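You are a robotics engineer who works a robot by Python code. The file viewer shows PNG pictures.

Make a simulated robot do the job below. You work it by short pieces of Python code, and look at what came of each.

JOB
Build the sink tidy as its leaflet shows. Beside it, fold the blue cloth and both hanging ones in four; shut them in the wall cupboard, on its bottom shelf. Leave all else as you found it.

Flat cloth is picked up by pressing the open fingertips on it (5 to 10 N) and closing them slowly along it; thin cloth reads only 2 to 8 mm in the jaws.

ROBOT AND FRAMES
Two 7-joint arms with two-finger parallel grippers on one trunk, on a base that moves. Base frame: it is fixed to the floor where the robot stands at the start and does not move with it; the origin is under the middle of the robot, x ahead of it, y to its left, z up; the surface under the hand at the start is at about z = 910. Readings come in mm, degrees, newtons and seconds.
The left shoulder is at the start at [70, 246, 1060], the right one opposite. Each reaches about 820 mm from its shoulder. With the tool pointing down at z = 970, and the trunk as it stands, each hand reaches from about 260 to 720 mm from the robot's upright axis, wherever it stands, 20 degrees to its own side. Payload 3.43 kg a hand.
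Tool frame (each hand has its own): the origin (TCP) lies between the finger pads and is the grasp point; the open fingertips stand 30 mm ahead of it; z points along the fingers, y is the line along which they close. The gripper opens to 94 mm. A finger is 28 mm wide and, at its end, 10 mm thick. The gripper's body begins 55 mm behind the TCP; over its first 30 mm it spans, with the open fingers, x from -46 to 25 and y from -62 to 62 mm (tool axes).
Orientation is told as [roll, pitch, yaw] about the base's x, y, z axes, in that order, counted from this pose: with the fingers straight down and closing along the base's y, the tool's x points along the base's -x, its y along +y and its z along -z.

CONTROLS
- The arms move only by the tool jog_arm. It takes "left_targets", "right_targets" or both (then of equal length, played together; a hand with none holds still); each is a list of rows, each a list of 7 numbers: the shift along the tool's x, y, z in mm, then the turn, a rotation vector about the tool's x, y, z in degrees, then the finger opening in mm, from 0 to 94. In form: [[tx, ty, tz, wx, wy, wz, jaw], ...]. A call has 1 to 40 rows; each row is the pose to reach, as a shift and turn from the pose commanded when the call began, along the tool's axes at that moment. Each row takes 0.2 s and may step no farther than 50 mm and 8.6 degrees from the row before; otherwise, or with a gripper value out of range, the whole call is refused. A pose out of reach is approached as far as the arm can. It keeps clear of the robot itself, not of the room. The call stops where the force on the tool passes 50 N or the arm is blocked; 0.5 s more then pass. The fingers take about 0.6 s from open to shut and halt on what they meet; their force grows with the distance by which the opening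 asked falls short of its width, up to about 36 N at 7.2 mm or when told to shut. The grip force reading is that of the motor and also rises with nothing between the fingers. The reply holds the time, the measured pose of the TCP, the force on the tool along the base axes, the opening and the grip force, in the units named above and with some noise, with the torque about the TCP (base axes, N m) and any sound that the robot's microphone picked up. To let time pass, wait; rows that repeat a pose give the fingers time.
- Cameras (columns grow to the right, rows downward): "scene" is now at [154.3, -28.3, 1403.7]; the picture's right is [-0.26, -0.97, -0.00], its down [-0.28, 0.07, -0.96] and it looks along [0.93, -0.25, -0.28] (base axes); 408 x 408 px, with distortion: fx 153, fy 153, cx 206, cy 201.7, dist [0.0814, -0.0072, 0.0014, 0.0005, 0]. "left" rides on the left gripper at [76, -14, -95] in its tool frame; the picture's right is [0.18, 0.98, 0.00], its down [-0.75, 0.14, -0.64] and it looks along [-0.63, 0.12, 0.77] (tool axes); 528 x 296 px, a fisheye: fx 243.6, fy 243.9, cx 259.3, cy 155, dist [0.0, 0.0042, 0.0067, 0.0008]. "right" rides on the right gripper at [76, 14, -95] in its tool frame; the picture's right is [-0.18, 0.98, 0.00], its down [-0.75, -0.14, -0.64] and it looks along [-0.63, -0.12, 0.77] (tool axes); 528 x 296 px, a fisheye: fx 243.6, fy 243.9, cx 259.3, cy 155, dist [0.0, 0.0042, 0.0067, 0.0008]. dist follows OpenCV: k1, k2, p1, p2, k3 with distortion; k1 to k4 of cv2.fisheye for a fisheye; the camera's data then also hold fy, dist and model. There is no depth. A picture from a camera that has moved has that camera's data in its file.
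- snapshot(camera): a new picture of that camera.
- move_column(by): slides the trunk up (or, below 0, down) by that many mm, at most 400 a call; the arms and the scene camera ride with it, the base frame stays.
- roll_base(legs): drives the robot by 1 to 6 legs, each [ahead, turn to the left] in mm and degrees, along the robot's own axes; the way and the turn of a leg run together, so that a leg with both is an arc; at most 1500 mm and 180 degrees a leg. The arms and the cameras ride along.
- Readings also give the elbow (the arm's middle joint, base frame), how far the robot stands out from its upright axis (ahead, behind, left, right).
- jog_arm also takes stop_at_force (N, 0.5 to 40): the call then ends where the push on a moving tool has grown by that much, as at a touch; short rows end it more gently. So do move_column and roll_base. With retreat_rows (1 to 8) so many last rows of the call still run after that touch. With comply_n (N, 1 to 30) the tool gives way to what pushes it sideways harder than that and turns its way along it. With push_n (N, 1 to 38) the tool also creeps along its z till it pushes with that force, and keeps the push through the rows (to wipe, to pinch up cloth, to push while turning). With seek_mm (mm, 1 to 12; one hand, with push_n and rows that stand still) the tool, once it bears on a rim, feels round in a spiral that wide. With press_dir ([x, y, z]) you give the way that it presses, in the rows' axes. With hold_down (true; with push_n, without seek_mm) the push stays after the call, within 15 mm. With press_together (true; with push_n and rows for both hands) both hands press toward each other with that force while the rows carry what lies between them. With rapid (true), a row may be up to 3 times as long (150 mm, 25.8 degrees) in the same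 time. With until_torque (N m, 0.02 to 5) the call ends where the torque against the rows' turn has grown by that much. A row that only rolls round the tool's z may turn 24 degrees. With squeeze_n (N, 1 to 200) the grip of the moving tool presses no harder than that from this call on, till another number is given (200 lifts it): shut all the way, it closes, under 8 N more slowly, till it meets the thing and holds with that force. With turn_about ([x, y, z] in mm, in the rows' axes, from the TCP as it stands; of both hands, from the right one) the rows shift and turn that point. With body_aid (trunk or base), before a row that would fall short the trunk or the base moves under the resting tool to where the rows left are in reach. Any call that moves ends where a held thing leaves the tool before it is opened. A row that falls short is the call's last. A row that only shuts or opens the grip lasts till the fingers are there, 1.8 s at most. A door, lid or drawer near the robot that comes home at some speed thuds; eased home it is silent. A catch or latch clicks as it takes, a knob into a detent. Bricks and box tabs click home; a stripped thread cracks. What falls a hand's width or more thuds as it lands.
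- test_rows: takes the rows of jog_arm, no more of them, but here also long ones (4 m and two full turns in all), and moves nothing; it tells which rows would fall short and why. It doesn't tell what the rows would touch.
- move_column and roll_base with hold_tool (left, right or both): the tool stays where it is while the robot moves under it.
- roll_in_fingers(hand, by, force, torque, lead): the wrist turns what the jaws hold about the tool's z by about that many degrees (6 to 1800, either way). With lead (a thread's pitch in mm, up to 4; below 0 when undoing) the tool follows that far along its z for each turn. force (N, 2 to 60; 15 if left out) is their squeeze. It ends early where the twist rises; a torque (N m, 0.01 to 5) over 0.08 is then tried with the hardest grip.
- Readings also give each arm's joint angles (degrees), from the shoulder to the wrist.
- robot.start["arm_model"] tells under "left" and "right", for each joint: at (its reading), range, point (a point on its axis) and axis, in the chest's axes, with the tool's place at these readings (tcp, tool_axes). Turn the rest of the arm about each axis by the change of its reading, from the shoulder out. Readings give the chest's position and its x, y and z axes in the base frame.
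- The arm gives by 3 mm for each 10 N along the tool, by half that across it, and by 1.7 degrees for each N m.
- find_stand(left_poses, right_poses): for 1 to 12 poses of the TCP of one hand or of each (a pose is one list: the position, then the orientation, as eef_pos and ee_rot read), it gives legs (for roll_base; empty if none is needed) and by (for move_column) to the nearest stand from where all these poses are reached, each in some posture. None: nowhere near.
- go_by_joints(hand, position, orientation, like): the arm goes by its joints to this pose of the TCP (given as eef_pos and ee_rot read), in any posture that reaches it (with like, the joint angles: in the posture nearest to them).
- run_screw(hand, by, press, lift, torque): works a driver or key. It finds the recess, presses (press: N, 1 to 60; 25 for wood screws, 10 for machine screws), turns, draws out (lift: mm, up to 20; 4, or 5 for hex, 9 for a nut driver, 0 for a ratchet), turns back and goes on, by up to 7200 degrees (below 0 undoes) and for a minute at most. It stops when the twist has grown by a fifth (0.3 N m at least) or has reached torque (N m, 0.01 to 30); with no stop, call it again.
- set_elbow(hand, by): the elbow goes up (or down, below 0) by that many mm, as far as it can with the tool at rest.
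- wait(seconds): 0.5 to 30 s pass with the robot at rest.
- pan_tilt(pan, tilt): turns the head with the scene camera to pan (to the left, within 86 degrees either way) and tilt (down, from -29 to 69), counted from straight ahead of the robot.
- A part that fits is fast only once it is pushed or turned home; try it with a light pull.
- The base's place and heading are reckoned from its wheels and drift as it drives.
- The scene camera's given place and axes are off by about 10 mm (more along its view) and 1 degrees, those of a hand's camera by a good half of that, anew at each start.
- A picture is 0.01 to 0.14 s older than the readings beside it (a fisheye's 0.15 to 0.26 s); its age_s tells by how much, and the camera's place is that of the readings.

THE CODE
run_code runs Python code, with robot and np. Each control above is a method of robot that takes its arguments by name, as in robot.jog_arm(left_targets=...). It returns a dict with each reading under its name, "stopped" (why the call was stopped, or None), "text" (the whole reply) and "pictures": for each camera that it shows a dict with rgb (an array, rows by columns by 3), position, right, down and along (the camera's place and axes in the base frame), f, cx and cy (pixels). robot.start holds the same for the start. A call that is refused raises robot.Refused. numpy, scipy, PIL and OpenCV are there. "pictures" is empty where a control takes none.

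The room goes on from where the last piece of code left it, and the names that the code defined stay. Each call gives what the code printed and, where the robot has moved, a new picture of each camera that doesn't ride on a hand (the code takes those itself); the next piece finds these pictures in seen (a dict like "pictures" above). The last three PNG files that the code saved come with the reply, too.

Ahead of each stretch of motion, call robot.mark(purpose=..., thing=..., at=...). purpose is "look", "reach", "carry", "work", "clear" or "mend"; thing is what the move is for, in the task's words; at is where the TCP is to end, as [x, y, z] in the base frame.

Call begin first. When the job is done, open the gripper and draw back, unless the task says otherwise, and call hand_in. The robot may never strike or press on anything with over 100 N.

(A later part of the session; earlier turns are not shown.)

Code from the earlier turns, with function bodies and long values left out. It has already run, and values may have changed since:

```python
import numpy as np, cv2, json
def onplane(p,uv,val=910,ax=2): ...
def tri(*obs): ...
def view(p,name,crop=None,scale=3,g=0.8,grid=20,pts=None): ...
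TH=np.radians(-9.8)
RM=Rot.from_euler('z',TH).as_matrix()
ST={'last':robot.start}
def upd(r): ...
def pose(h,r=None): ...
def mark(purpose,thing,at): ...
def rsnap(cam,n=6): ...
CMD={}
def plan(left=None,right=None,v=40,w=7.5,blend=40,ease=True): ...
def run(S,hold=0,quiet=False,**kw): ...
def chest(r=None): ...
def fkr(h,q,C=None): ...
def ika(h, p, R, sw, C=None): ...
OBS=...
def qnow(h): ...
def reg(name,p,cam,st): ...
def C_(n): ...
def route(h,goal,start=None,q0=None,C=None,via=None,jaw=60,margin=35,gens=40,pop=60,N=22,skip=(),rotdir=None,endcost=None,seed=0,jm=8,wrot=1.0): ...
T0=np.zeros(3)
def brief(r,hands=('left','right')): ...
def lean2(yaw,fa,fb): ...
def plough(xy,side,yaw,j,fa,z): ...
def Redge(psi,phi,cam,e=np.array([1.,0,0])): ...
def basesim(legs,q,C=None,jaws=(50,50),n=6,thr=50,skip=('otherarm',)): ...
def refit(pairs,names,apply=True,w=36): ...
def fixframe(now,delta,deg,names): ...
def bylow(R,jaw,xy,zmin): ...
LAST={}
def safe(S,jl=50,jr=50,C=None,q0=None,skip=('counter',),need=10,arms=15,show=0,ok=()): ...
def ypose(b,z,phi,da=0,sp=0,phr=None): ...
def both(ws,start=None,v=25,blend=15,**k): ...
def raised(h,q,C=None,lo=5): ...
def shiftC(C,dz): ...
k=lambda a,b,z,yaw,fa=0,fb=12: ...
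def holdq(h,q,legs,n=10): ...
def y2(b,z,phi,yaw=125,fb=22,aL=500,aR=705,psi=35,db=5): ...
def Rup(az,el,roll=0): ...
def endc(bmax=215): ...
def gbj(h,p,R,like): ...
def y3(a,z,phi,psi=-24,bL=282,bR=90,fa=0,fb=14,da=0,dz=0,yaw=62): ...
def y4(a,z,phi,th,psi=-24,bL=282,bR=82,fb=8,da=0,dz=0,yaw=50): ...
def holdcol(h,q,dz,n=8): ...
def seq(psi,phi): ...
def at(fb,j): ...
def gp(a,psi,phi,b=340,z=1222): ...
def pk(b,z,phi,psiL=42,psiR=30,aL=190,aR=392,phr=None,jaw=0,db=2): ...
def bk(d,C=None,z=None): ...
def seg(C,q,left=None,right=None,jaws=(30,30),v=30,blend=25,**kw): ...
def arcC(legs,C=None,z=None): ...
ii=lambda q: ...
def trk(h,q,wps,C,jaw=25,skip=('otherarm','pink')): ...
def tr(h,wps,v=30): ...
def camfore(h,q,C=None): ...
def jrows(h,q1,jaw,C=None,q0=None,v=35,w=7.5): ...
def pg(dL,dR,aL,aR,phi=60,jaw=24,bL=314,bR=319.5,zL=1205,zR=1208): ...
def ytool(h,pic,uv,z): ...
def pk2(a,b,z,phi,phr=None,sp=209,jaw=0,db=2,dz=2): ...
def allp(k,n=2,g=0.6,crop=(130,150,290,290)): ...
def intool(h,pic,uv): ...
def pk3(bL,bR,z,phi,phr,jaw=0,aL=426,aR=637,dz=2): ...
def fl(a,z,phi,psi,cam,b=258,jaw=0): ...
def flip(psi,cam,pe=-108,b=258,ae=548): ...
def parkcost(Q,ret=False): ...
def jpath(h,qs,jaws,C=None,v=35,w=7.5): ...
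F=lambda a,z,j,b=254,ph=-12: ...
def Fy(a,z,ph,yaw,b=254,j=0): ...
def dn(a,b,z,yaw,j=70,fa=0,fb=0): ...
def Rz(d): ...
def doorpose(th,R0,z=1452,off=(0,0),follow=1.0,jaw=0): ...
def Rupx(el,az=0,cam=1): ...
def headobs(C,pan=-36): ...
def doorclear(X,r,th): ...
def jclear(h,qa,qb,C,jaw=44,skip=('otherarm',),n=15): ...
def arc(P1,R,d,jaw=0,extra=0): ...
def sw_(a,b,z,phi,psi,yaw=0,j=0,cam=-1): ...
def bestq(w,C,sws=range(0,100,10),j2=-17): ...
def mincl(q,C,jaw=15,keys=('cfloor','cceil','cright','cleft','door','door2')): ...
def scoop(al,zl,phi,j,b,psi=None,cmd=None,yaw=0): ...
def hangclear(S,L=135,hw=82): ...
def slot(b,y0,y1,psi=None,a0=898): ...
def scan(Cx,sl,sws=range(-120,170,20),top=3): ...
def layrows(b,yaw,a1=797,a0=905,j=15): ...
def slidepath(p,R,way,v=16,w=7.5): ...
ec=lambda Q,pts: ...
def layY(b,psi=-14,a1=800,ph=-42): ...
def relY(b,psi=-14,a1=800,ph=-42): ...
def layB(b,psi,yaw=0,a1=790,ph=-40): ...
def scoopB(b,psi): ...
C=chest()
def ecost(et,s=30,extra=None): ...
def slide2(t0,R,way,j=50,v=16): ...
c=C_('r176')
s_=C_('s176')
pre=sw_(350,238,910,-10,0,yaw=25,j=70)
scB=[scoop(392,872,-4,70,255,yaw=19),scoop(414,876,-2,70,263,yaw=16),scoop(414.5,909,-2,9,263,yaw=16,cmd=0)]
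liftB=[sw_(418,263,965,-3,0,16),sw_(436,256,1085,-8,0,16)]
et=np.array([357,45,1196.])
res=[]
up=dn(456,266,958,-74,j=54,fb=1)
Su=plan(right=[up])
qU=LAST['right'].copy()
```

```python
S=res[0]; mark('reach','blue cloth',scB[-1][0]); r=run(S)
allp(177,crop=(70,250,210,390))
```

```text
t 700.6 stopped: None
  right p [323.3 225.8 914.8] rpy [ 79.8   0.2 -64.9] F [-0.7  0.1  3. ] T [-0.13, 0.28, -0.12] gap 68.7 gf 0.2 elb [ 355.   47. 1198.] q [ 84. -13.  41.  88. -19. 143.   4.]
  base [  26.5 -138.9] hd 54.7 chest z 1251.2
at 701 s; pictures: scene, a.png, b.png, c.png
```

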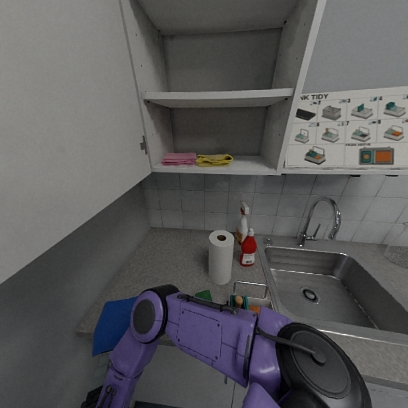

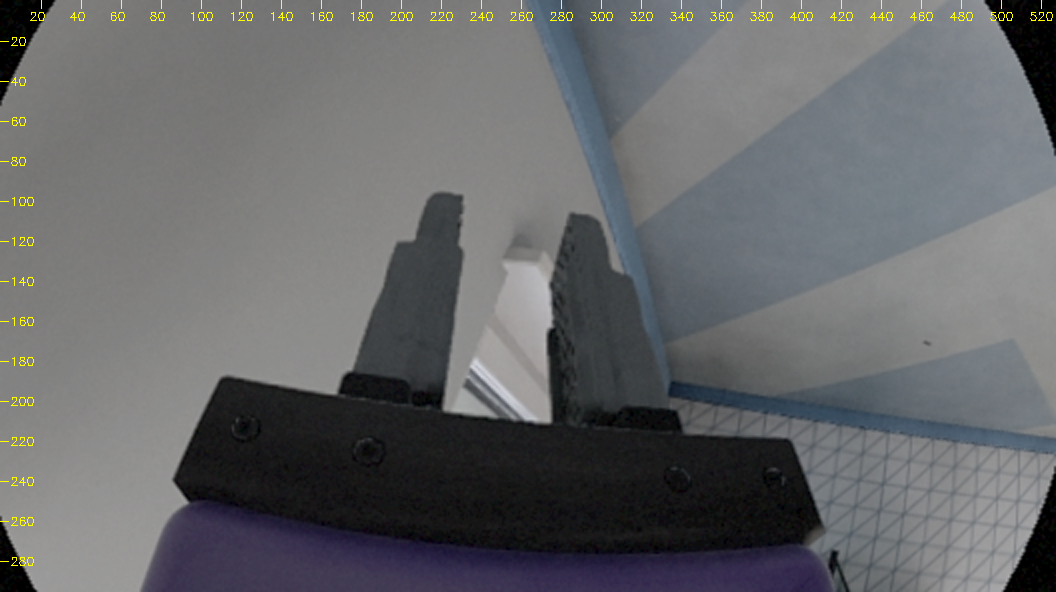

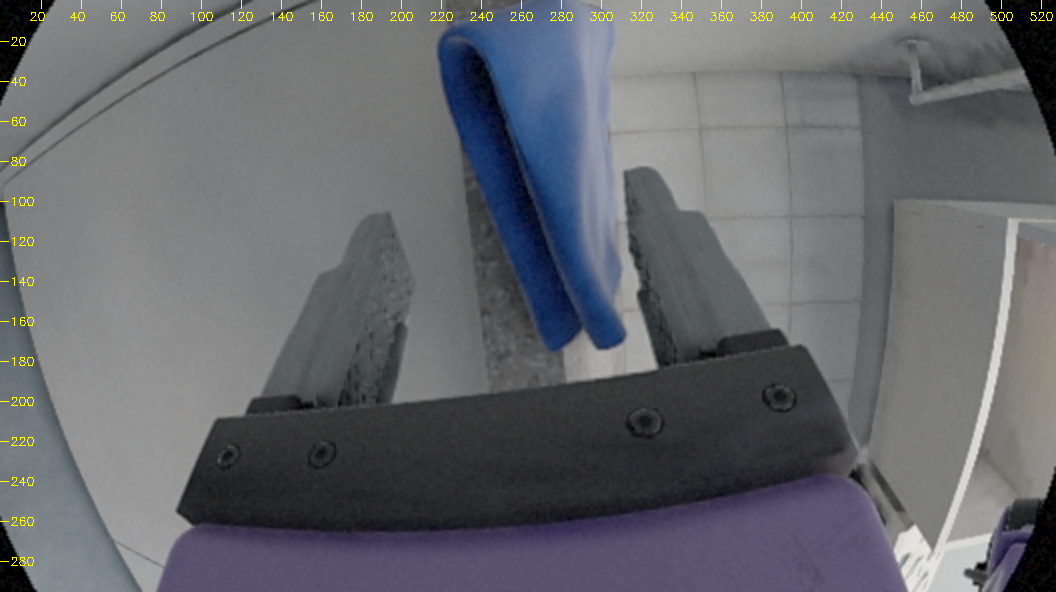

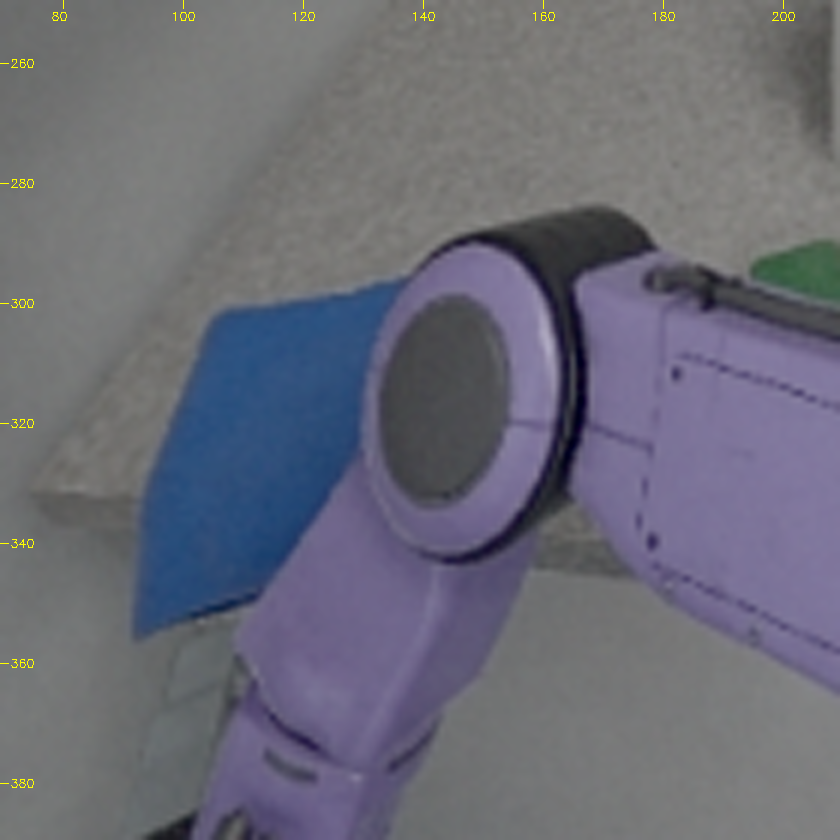

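```python
c=C_('r177'); s_=C_('s176')
A_=tri((c,(222,18)),(s_,(91.8,355.3))); B_=tri((c,(276,174)),(s_,(135.5,343))); D_=tri((c,(304,173)),(s_,(136.5,336.5)))
print(A_,B_,D_)
m=(A_[0]+B_[0])/2; d=A_[0]-B_[0]; print('mid',m,'yaw',np.degrees(np.arctan2(-d[0],d[1])),'len',np.linalg.norm(d))
S=plan(right=scB,v=16,blend=12); print(safe(S,skip=('blue',),ok=('counter',),jr=70))
for p,R,j in S['right']: print((p+30*R[:,2]).round(),round(j))
```

```text
(array([372.8, 315.3, 888.1]), [[4.3, -11.5], [3.0, 0.4]]) (array([401. , 184.2, 909.4]), [[2.6, -4.9], [0.9, 1.2]]) (array([409.1, 181.1, 932.1]), [[2.1, -4.1], [0.8, 0.9]])
mid [386.9 249.8 898.7] yaw 12.156438760976089 len 135.7725193009893
right 8 rows, end q [79, -14, 37, 71, -18, 141, 2] elb [ 351.   43. 1177.] err 0.000 {'counter': (4, 'finger', 7)}
  arms apart 81 at 0
   every row is in reach
True
[357. 241. 909.] 70
[370. 246. 908.] 70
[383. 251. 908.] 70
[396. 256. 908.] 70
[409. 261. 910.] 68
[415. 263. 912.] 35
[415. 263. 913.] 11
[415. 263. 913.] 0
at 701 s; pictures: scene
```

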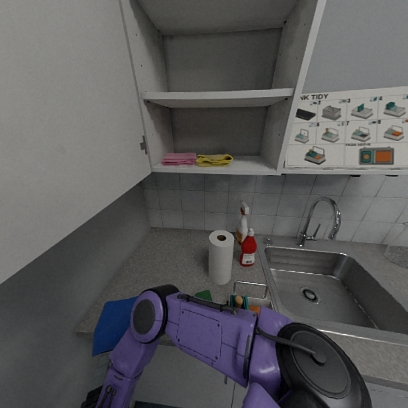

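```python
scB=[scoop(392,872,-4,70,251,yaw=19),scoop(414,875,-2,70,258,yaw=16),scoop(414.5,909.5,-2,9,258,yaw=16,cmd=0)]
S=plan(right=scB,v=16,blend=8); ok=safe(S,skip=('blue',),ok=('counter',),jr=70)
for p,R,j in S['right']: print((p+30*R[:,2]).round(),round(j))
if ok:
    r=run(S,hold=1); allp(178,crop=(70,250,210,390))
```

```text
right 8 rows, end q [80, -14, 37, 72, -18, 142, 2] elb [ 353.   44. 1180.] err 0.000 {'counter': (4, 'finger', 7)}
  arms apart 81 at 0
   every row is in reach
[357. 241. 909.] 70
[371. 245. 908.] 70
[384. 249. 908.] 70
[397. 253. 908.] 70
[411. 257. 909.] 68
[415. 258. 912.] 35
[415. 258. 913.] 10
[415. 258. 914.] 0
t 703.1 stopped: None
  right p [385.6 249.9 915.3] rpy [ 88.3   0.1 -74. ] F [-2.7  0.4  3.5] T [-0.01, 0.29, -0.18] gap 10.2 gf 34.7 elb [ 351.   44. 1180.] q [ 80. -14.  36.  72. -18. 142.   2.]
  base [  26.5 -138.8] hd 54.7 chest z 1251.2
at 703 s; pictures: scene, a.png, b.png, c.png
```

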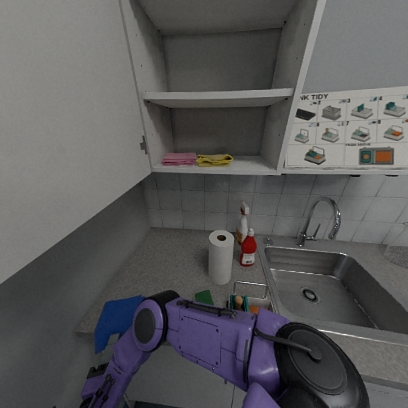

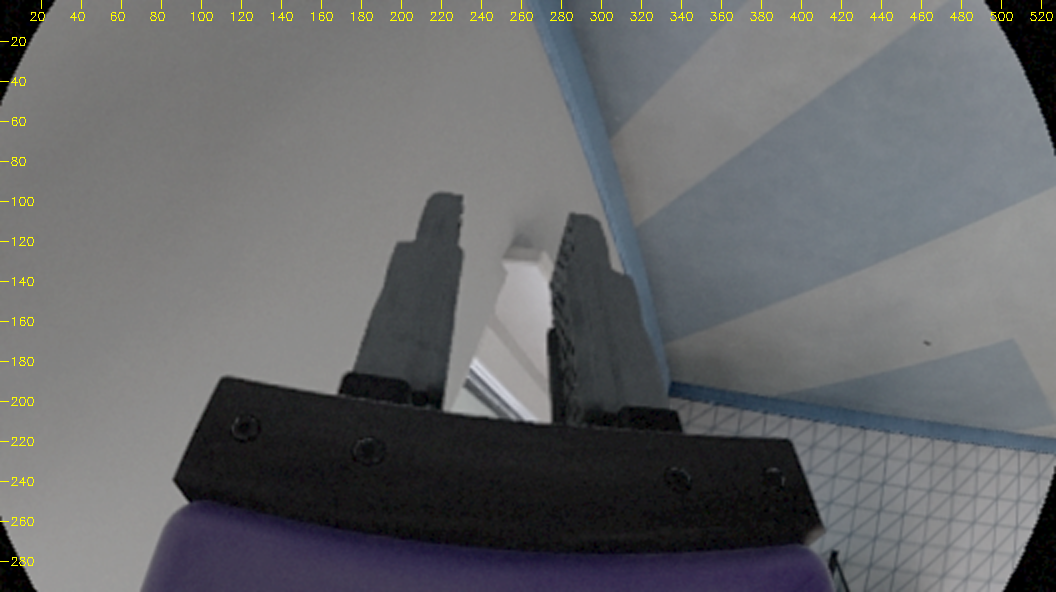

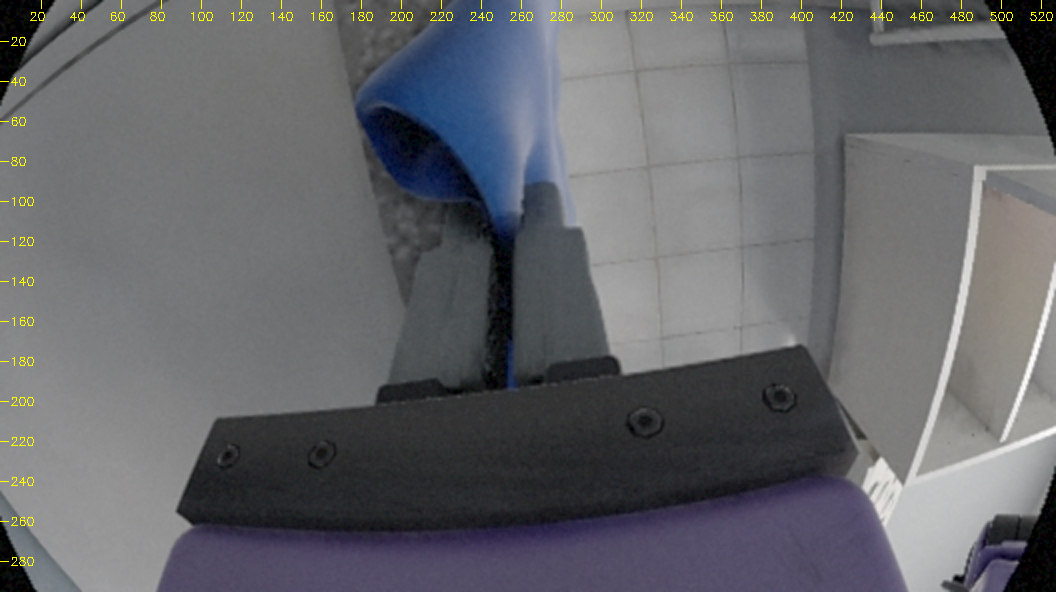

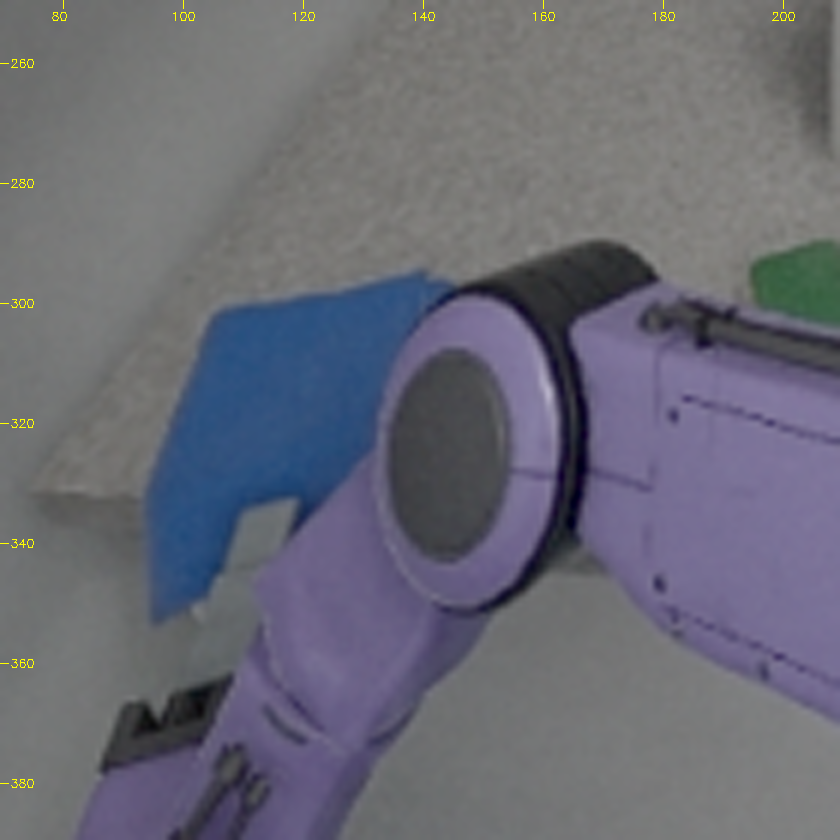

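```python
reg('r178',rsnap('right',6),'right',178); c=C_('r178')
view(c,'a.png',crop=(165,0,305,135),scale=7,g=0.45)
for a in (415,405,395,385): print(a,onplane(c,[(179,52),(200,93),(215,99),(234,100),(245,118)],a,0).round().tolist())
print(tri((c,(179,52)),(C_('s178'),(95,353))))
```

```text
415 [[415.0, 303.0, 873.0], [415.0, 275.0, 881.0], [415.0, 270.0, 890.0], [415.0, 267.0, 901.0], [415.0, 255.0, 905.0]]
405 [[405.0, 302.0, 878.0], [405.0, 276.0, 885.0], [405.0, 271.0, 893.0], [405.0, 268.0, 903.0], [405.0, 257.0, 907.0]]
395 [[395.0, 301.0, 882.0], [395.0, 277.0, 888.0], [395.0, 272.0, 895.0], [395.0, 270.0, 905.0], [395.0, 260.0, 909.0]]
385 [[385.0, 300.0, 886.0], [385.0, 278.0, 892.0], [385.0, 274.0, 898.0], [385.0, 272.0, 907.0], [385.0, 262.0, 911.0]]
(array([373.7, 306. , 895.3]), [[7.4, -17.9], [2.1, 1.4]])
at 703 s; pictures: a.png
```

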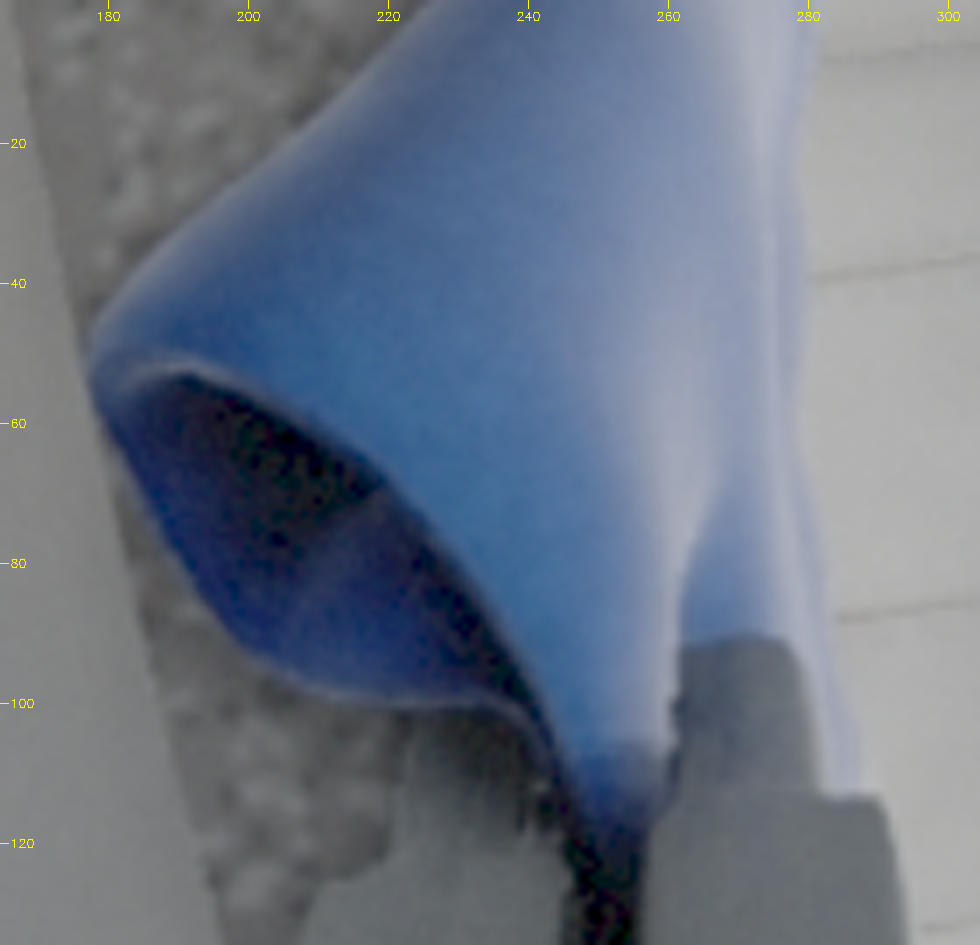

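```python
OBS.pop('blue',None)
liftB=[sw_(417,258,965,-2,0,16),sw_(428,254,1050,0,0,16),sw_(455,238,1150,2,0,17)]
S1=plan(right=liftB,v=28); print(safe(S1,skip=(),ok=('counter',)),hangclear(S1['right'][4:],L=125,hw=78)); q1=LAST['right'].copy()
legs=[[-40,-17.6]]
CD=basesim(legs,{'left':np.array(qnow('left')),'right':q1},jaws=(30,12),skip=('otherarm','head'),thr=80)
print(headobs(CD,-30)['head'])
```

```text
right 11 rows, end q [120, 1, 45, 109, -11, 147, -8] elb [ 403.   -3. 1380.] err 0.000 {'counter': (9, 'finger', 0)}
  arms apart 115 at 4
   every row is in reach
True {'counter': (-5, 0)}
base ends [  -2. -168. 1251.] 37 {'left': [-45.0, 134.0, 696.0], 'right': [491.0, 62.0, 1149.0]} {}
('sph', array([[  88.2, -121.9, 1581.2],
       [  45.5, -132.2, 1451.2]]), array([105.,  80.]))
at 703 s; pictures: scene
```

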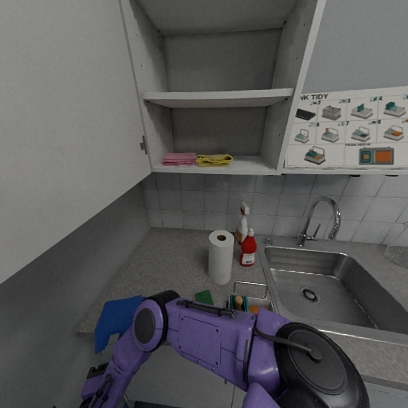

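```python
mark('carry','blue cloth',layB(-200,0)[4][0]); r=run(S1)
allp(179,crop=(60,220,200,350))
```

```text
t 705.8 stopped: None
  right p [ 426.6  229.7 1149.2] rpy [ 91.6   0.  -73.2] F [-1.3  0.2  2.1] T [-0.05, 0.41, -0.13] gap 10.1 gf 34.2 elb [ 407.   -4. 1377.] q [120.   2.  46. 108. -13. 148. -10.]
  base [  26.5 -138.9] hd 54.7 chest z 1250.9
at 707 s; pictures: scene, a.png, b.png, c.png
```

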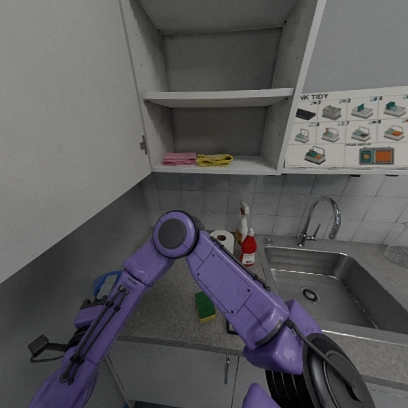

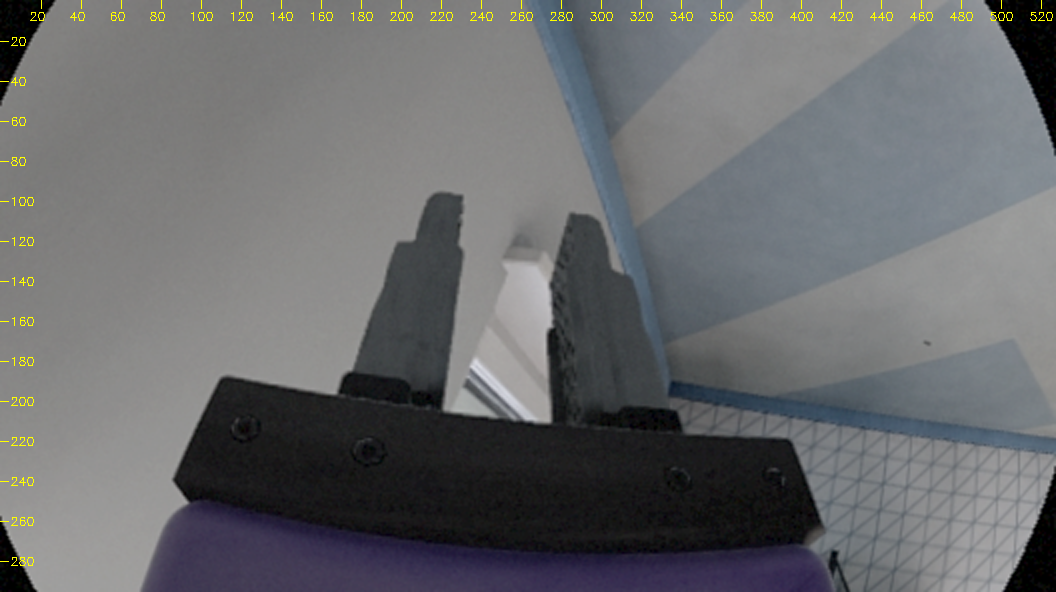

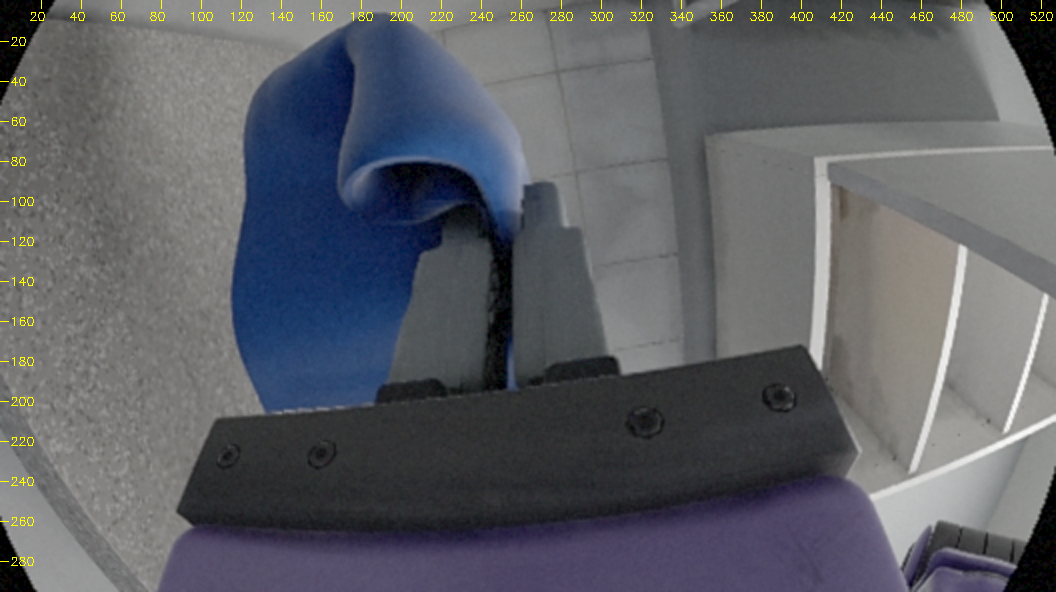

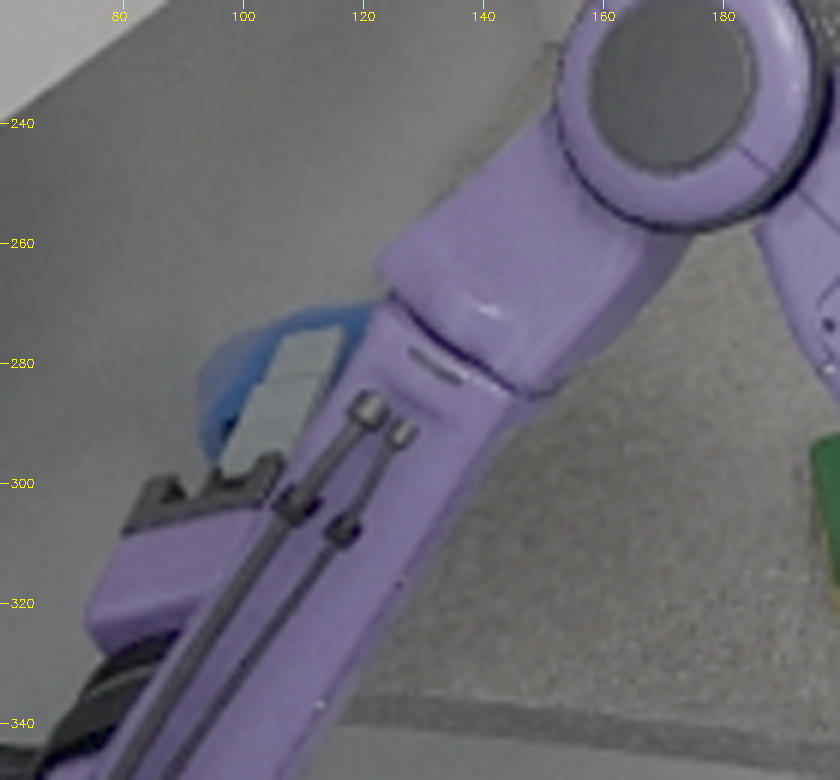

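```python
r=robot.roll_base(legs=legs); upd(r); CMD['left']=CMD['right']=None; brief(r,('right',))
C=chest(); print(C[0], r['head pan, tilt'])
OBS['head']=headobs(C,-48)['head']
allp(180,crop=(90,80,290,280))
```

```text
t 708.8 stopped: None
  right p [ 490.1   66.6 1148.5] rpy [ 91.8  -0.1 -90.2] F [-0.9  0.5  2.1] T [0.07, 0.4, -0.11] gap 10.1 gf 33.8 elb [ 403. -150. 1377.] q [120.   1.  46. 108. -13. 148. -10.]
  base [  -0.  -167.1] hd 37.6 chest z 1250.9
[  -1.9 -168.3 1250.9] [-47.9, 26.1]
at 710 s; pictures: scene, a.png, b.png, c.png
```

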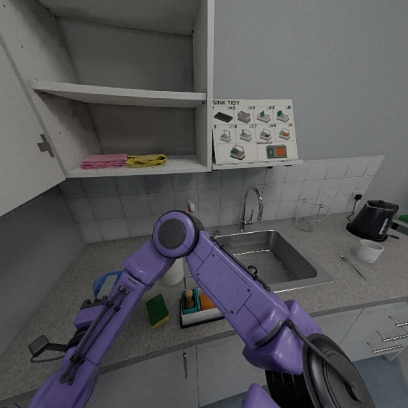

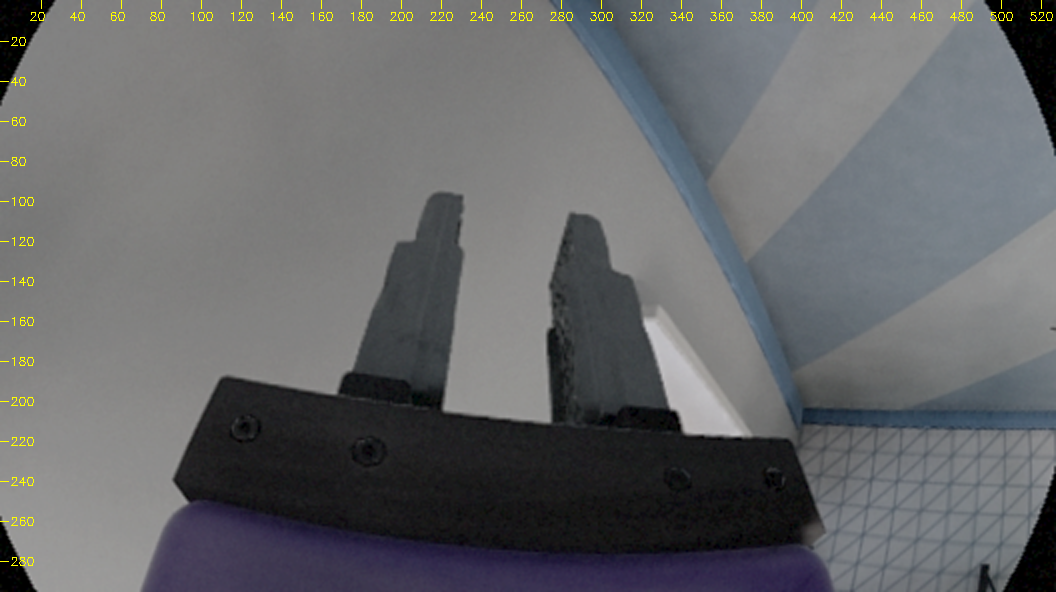

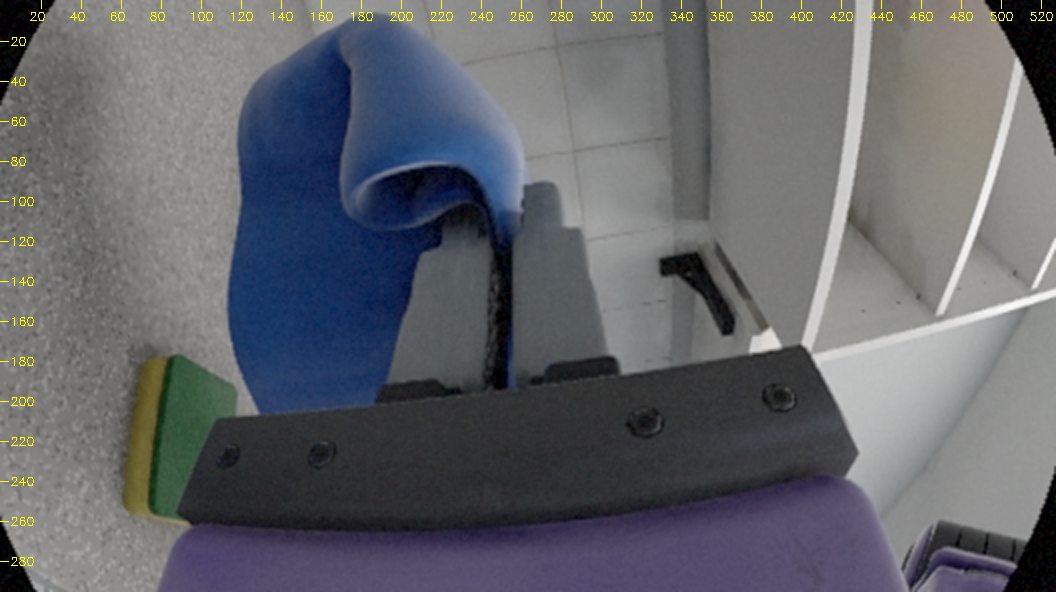

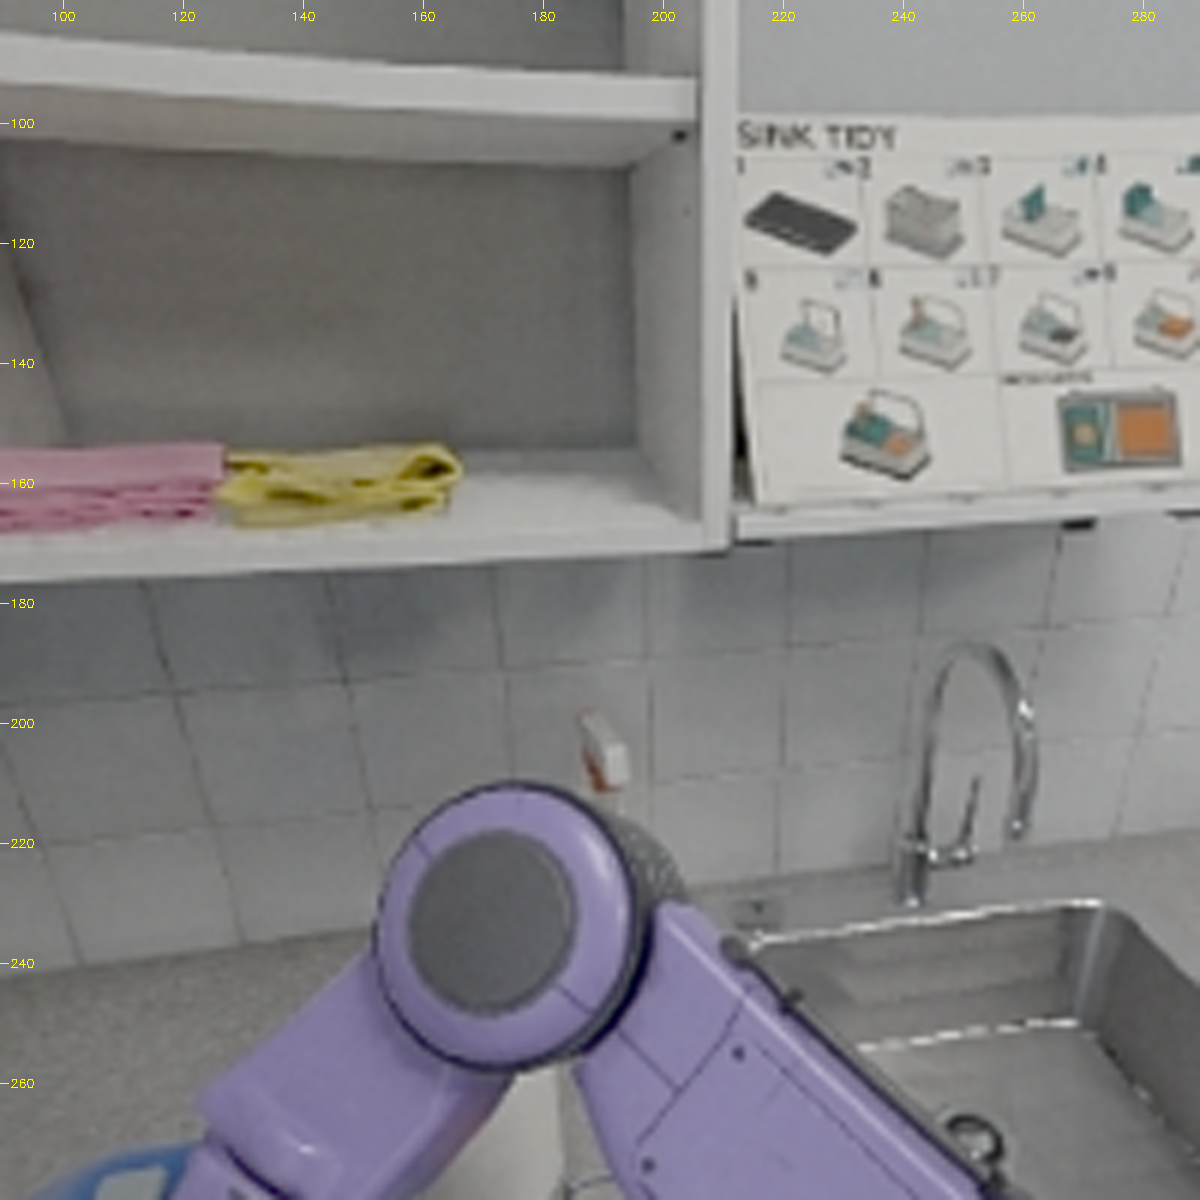

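```python
s_=C_('s180'); s0=C_('s179')
view(s_,'a.png',crop=(150,140,220,180),scale=14,g=0.9,grid=5); view(s0,'b.png',crop=(220,140,290,180),scale=14,g=0.9,grid=5)
print('now',onplane(s_,[(206.2,166.2),(210.8,171.2)],722,0).round(),onplane(s_,[(166.4,158)],785,0).round(),onplane(s_,[(195.3,154.5)],1032,0).round())
print('before',onplane(s0,[(276,169.5),(280.2,174.6)],722,0).round(),onplane(s0,[(232.8,158)],785,0).round())
```

```text
now [[ 722. -271. 1442.]
 [ 722. -289. 1420.]] [[ 785. -120. 1468.]] [[1032. -266. 1434.]]
before [[ 722. -277. 1437.]
 [ 722. -295. 1419.]] [[ 785. -127. 1466.]]
at 710 s; pictures: a.png, b.png
```

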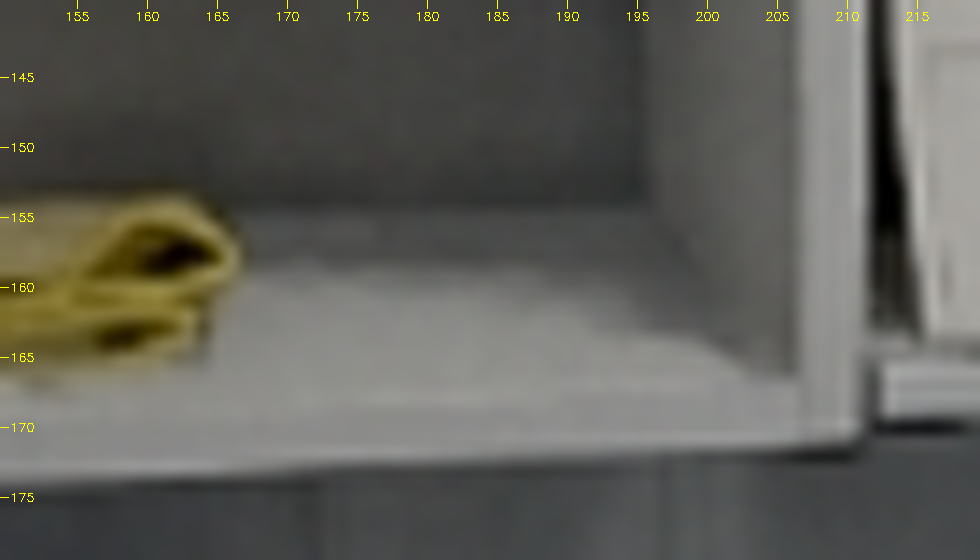

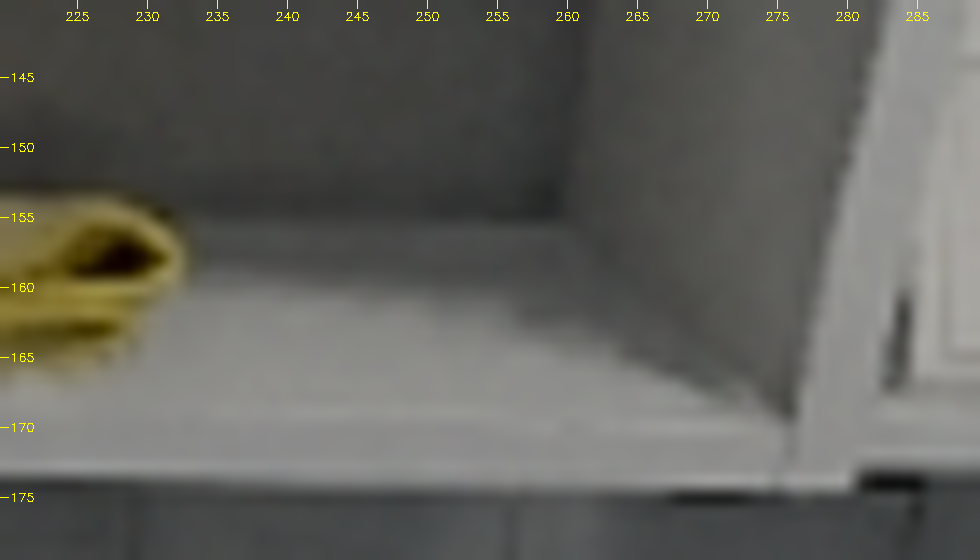

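```python
c0=chest()[0].copy(); c0[2]=0
# new room coords = c0 + Rz(-0.48)(old - c0)
Rc=Rz(-0.48); RM_old,T0_old=RM.copy(),T0.copy()
RM=RM_old@Rc.T; T0=T0_old+RM_old@c0-RM@c0
C=chest(); print(C[0],np.degrees(np.arctan2(C[1][1,0],C[1][0,0])))
reg('s181',rsnap('scene',2),'scene',181); s_=C_('s181')
print('now',onplane(s_,[(206.2,166.2),(210.8,171.2)],722,0).round(),onplane(s_,[(166.4,158)],785,0).round())
bB=-202
ent=sw_(650,bB,1588,10,0)
q=[x for x in ika('right',ent[0],ent[1],100,C) if x[5]>0 and x[1]<95][0]; et=fkr('right',q,C)[2][3]; print(ii(q),et)
res=[]
for seed in (0,1):
    W=route('right',ent,via=(520,-80,1380),jaw=15,margin=50,seed=seed,endcost=ecost(et,25))
    W=[(p,R,0) for p,R,j in W]; S=plan(right=W,v=36); res.append(S)
    print(safe(S,skip=(),show=4),hangclear(S['right'],L=125,hw=80))
    print('  then',trk('right',LAST['right'],layB(bB,0),C,jaw=15,skip=('otherarm',)))
```

```text
[  -1.9 -168.3 1250.9] 37.0964068399048
now [[ 722. -277. 1441.]
 [ 722. -296. 1420.]] [[ 785. -127. 1468.]]
[133, 68, 97, 113, -7, 108, -69] [ 435.  -469.1 1346.3]
route cost 8.2
    3 [ 495.   47. 1247.] [123, 27, 70, 119, -1, 135, -17] elb [ 453. -268. 1388.]
    7 [ 543.  -13. 1363.] [127, 49, 83, 122, 10, 120, -30] elb [ 459. -377. 1377.]
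    11 [ 591.  -96. 1463.] [133, 63, 90, 118, 16, 109, -46] elb [ 442. -447. 1359.]
    15 [ 617. -184. 1561.] [142, 68, 87, 114, 2, 107, -62] elb [ 426. -475. 1359.]
right 18 rows, end q [144, 68, 85, 113, -3, 105, -65] elb [ 423. -478. 1359.] err 0.000 {}
  arms apart 152 at 0
   every row is in reach
True {}
  then (array([150.6,  54.7,  76.3,  84. ,  27. , 126.5, -84.6]), "err 0.000 mg (19, 1) eb -384 {'cfloor': (12, 'finger')}")
route cost 8.2
    3 [ 493.   47. 1239.] [122, 27, 70, 119, -1, 134, -16] elb [ 455. -267. 1384.]
    7 [ 540.  -14. 1355.] [127, 49, 83, 122, 10, 120, -30] elb [ 460. -378. 1376.]
    11 [ 593.  -95. 1455.] [132, 63, 90, 119, 16, 109, -45] elb [ 443. -449. 1356.]
    15 [ 618. -183. 1558.] [142, 68, 87, 114, 2, 107, -62] elb [ 426. -475. 1358.]
right 18 rows, end q [143, 68, 85, 113, -3, 105, -65] elb [ 424. -478. 1359.] err 0.000 {}
  arms apart 151 at 0
   every row is in reach
True {}
  then (array([150.4,  54.7,  76.5,  84. ,  26.8, 126.6, -84.7]), "err 0.000 mg (19, 1) eb -384 {'cfloor': (12, 'finger')}")
at 710 s; pictures: scene
```

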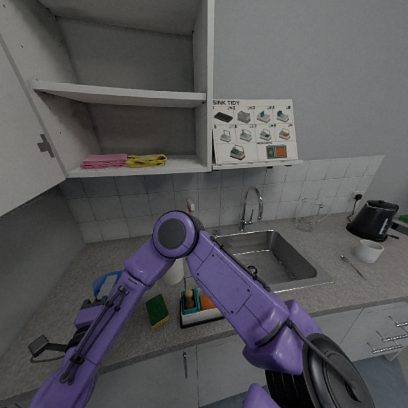

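```python
TH=TH+0.48
r=run(res[0]); allp(182,crop=(120,80,260,220))
```

```text
t 714.0 stopped: None
  right p [ 620.3 -203.3 1582.5] rpy [ 99.9   0.2 -90. ] F [-1.9  0.5  1.9] T [0.12, 0.44, -0.1] gap 9.8 gf 32.9 elb [ 422. -480. 1361.] q [145.  68.  84. 113.  -3. 105. -64.]
  base [   0.  -167.1] hd 10.1 chest z 1251.8
at 717 s; pictures: scene, a.png, b.png, c.png
```

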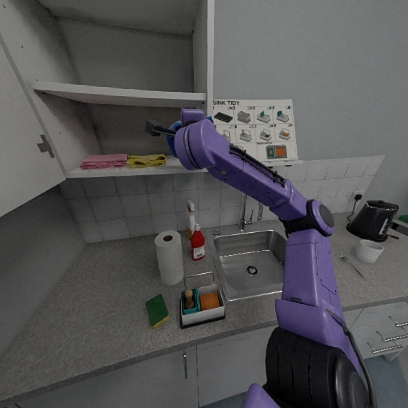

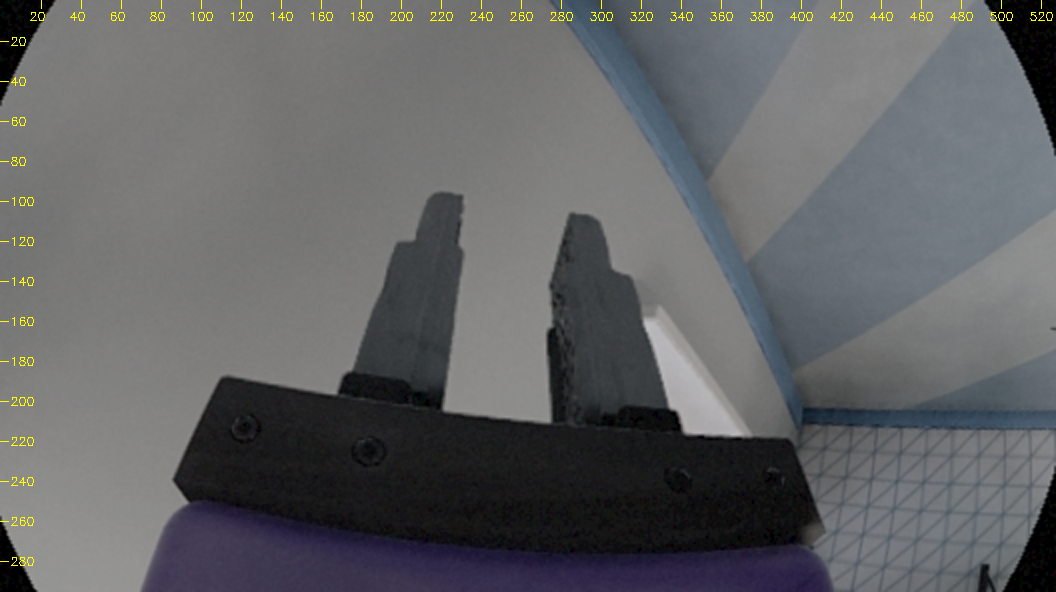

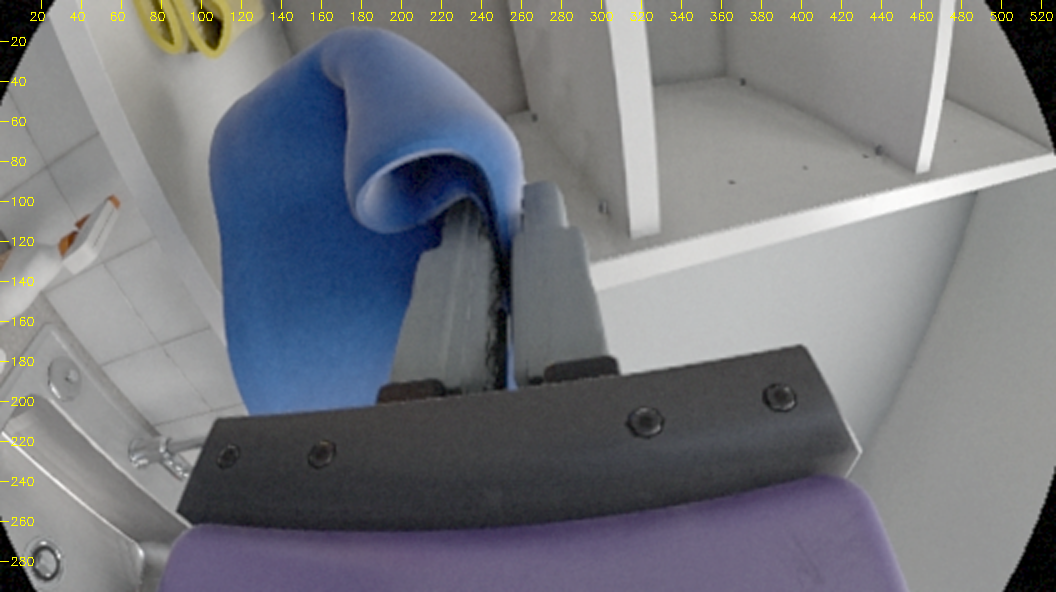

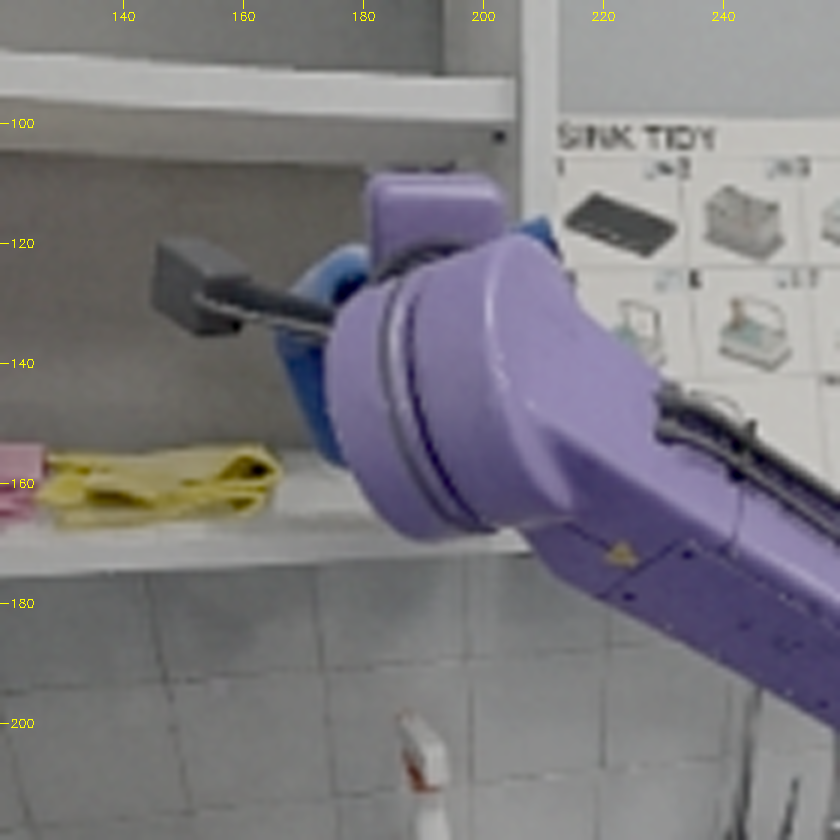

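```python
TH=TH-0.48+np.radians(0.48); brief(ST['last'],('right',))
reg('r182',rsnap('right',5),'right',182); reg('s182',rsnap('scene',5),'scene',182)
c=C_('r182'); s_=C_('s182'); p,R=pose('right'); t=p+30*R[:,2]; print('tips',t, 'cam',c['position'])
for nm,uv,us in (('LB',(107,66),(175.5,157)),('Lside',(176,14),(165.5,137.5))):
    X,e=tri((c,uv),(s_,us)); print(nm,X.round(),(X-t).round(),e)
for a in (620,640,660): print(a,'right wing',onplane(s_,[(211.5,117)],a,0).round())
for a in (640,655,670,690): print(a,'bottom edge',onplane(c,[(104,80),(110,130),(114,175),(123,206)],a,0).round().tolist())
view(s_,'a.png',crop=(155,100,225,175),scale=13,g=0.8,grid=5)
view(c,'b.png',crop=(80,0,300,220),scale=4,g=0.5)
```

```text
t 714.0 stopped: None
  right p [ 620.3 -203.3 1582.5] rpy [ 99.9   0.2 -90. ] F [-1.9  0.5  1.9] T [0.12, 0.44, -0.1] gap 9.8 gf 32.9 elb [ 422. -480. 1361.] q [145.  68.  84. 113.  -3. 105. -64.]
  base [   0.  -167.1] hd 37.1 chest z 1251.8
tips [ 649.9 -203.3 1587.7] cam [ 521.7 -133.3 1579. ]
LB [ 711. -160. 1483.] [  61.   43. -104.] [[2.8, 2.8], [-0.9, 0.4]]
Lside [ 710. -138. 1549.] [ 60.  65. -38.] [[-0.6, -0.3], [0.1, -0.1]]
620 right wing [[ 620. -275. 1604.]]
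640 right wing [[ 640. -280. 1604.]]
660 right wing [[ 660. -284. 1605.]]
640 bottom edge [[640.0, -154.0, 1513.0], [640.0, -183.0, 1502.0], [640.0, -213.0, 1486.0], [640.0, -242.0, 1475.0]]
655 bottom edge [[655.0, -157.0, 1505.0], [655.0, -189.0, 1492.0], [655.0, -224.0, 1474.0], [655.0, -256.0, 1462.0]]
670 bottom edge [[670.0, -160.0, 1497.0], [670.0, -195.0, 1482.0], [670.0, -234.0, 1462.0], [670.0, -270.0, 1448.0]]
690 bottom edge [[690.0, -163.0, 1486.0], [690.0, -203.0, 1469.0], [690.0, -247.0, 1446.0], [690.0, -288.0, 1431.0]]
at 718 s; pictures: a.png, b.png
```

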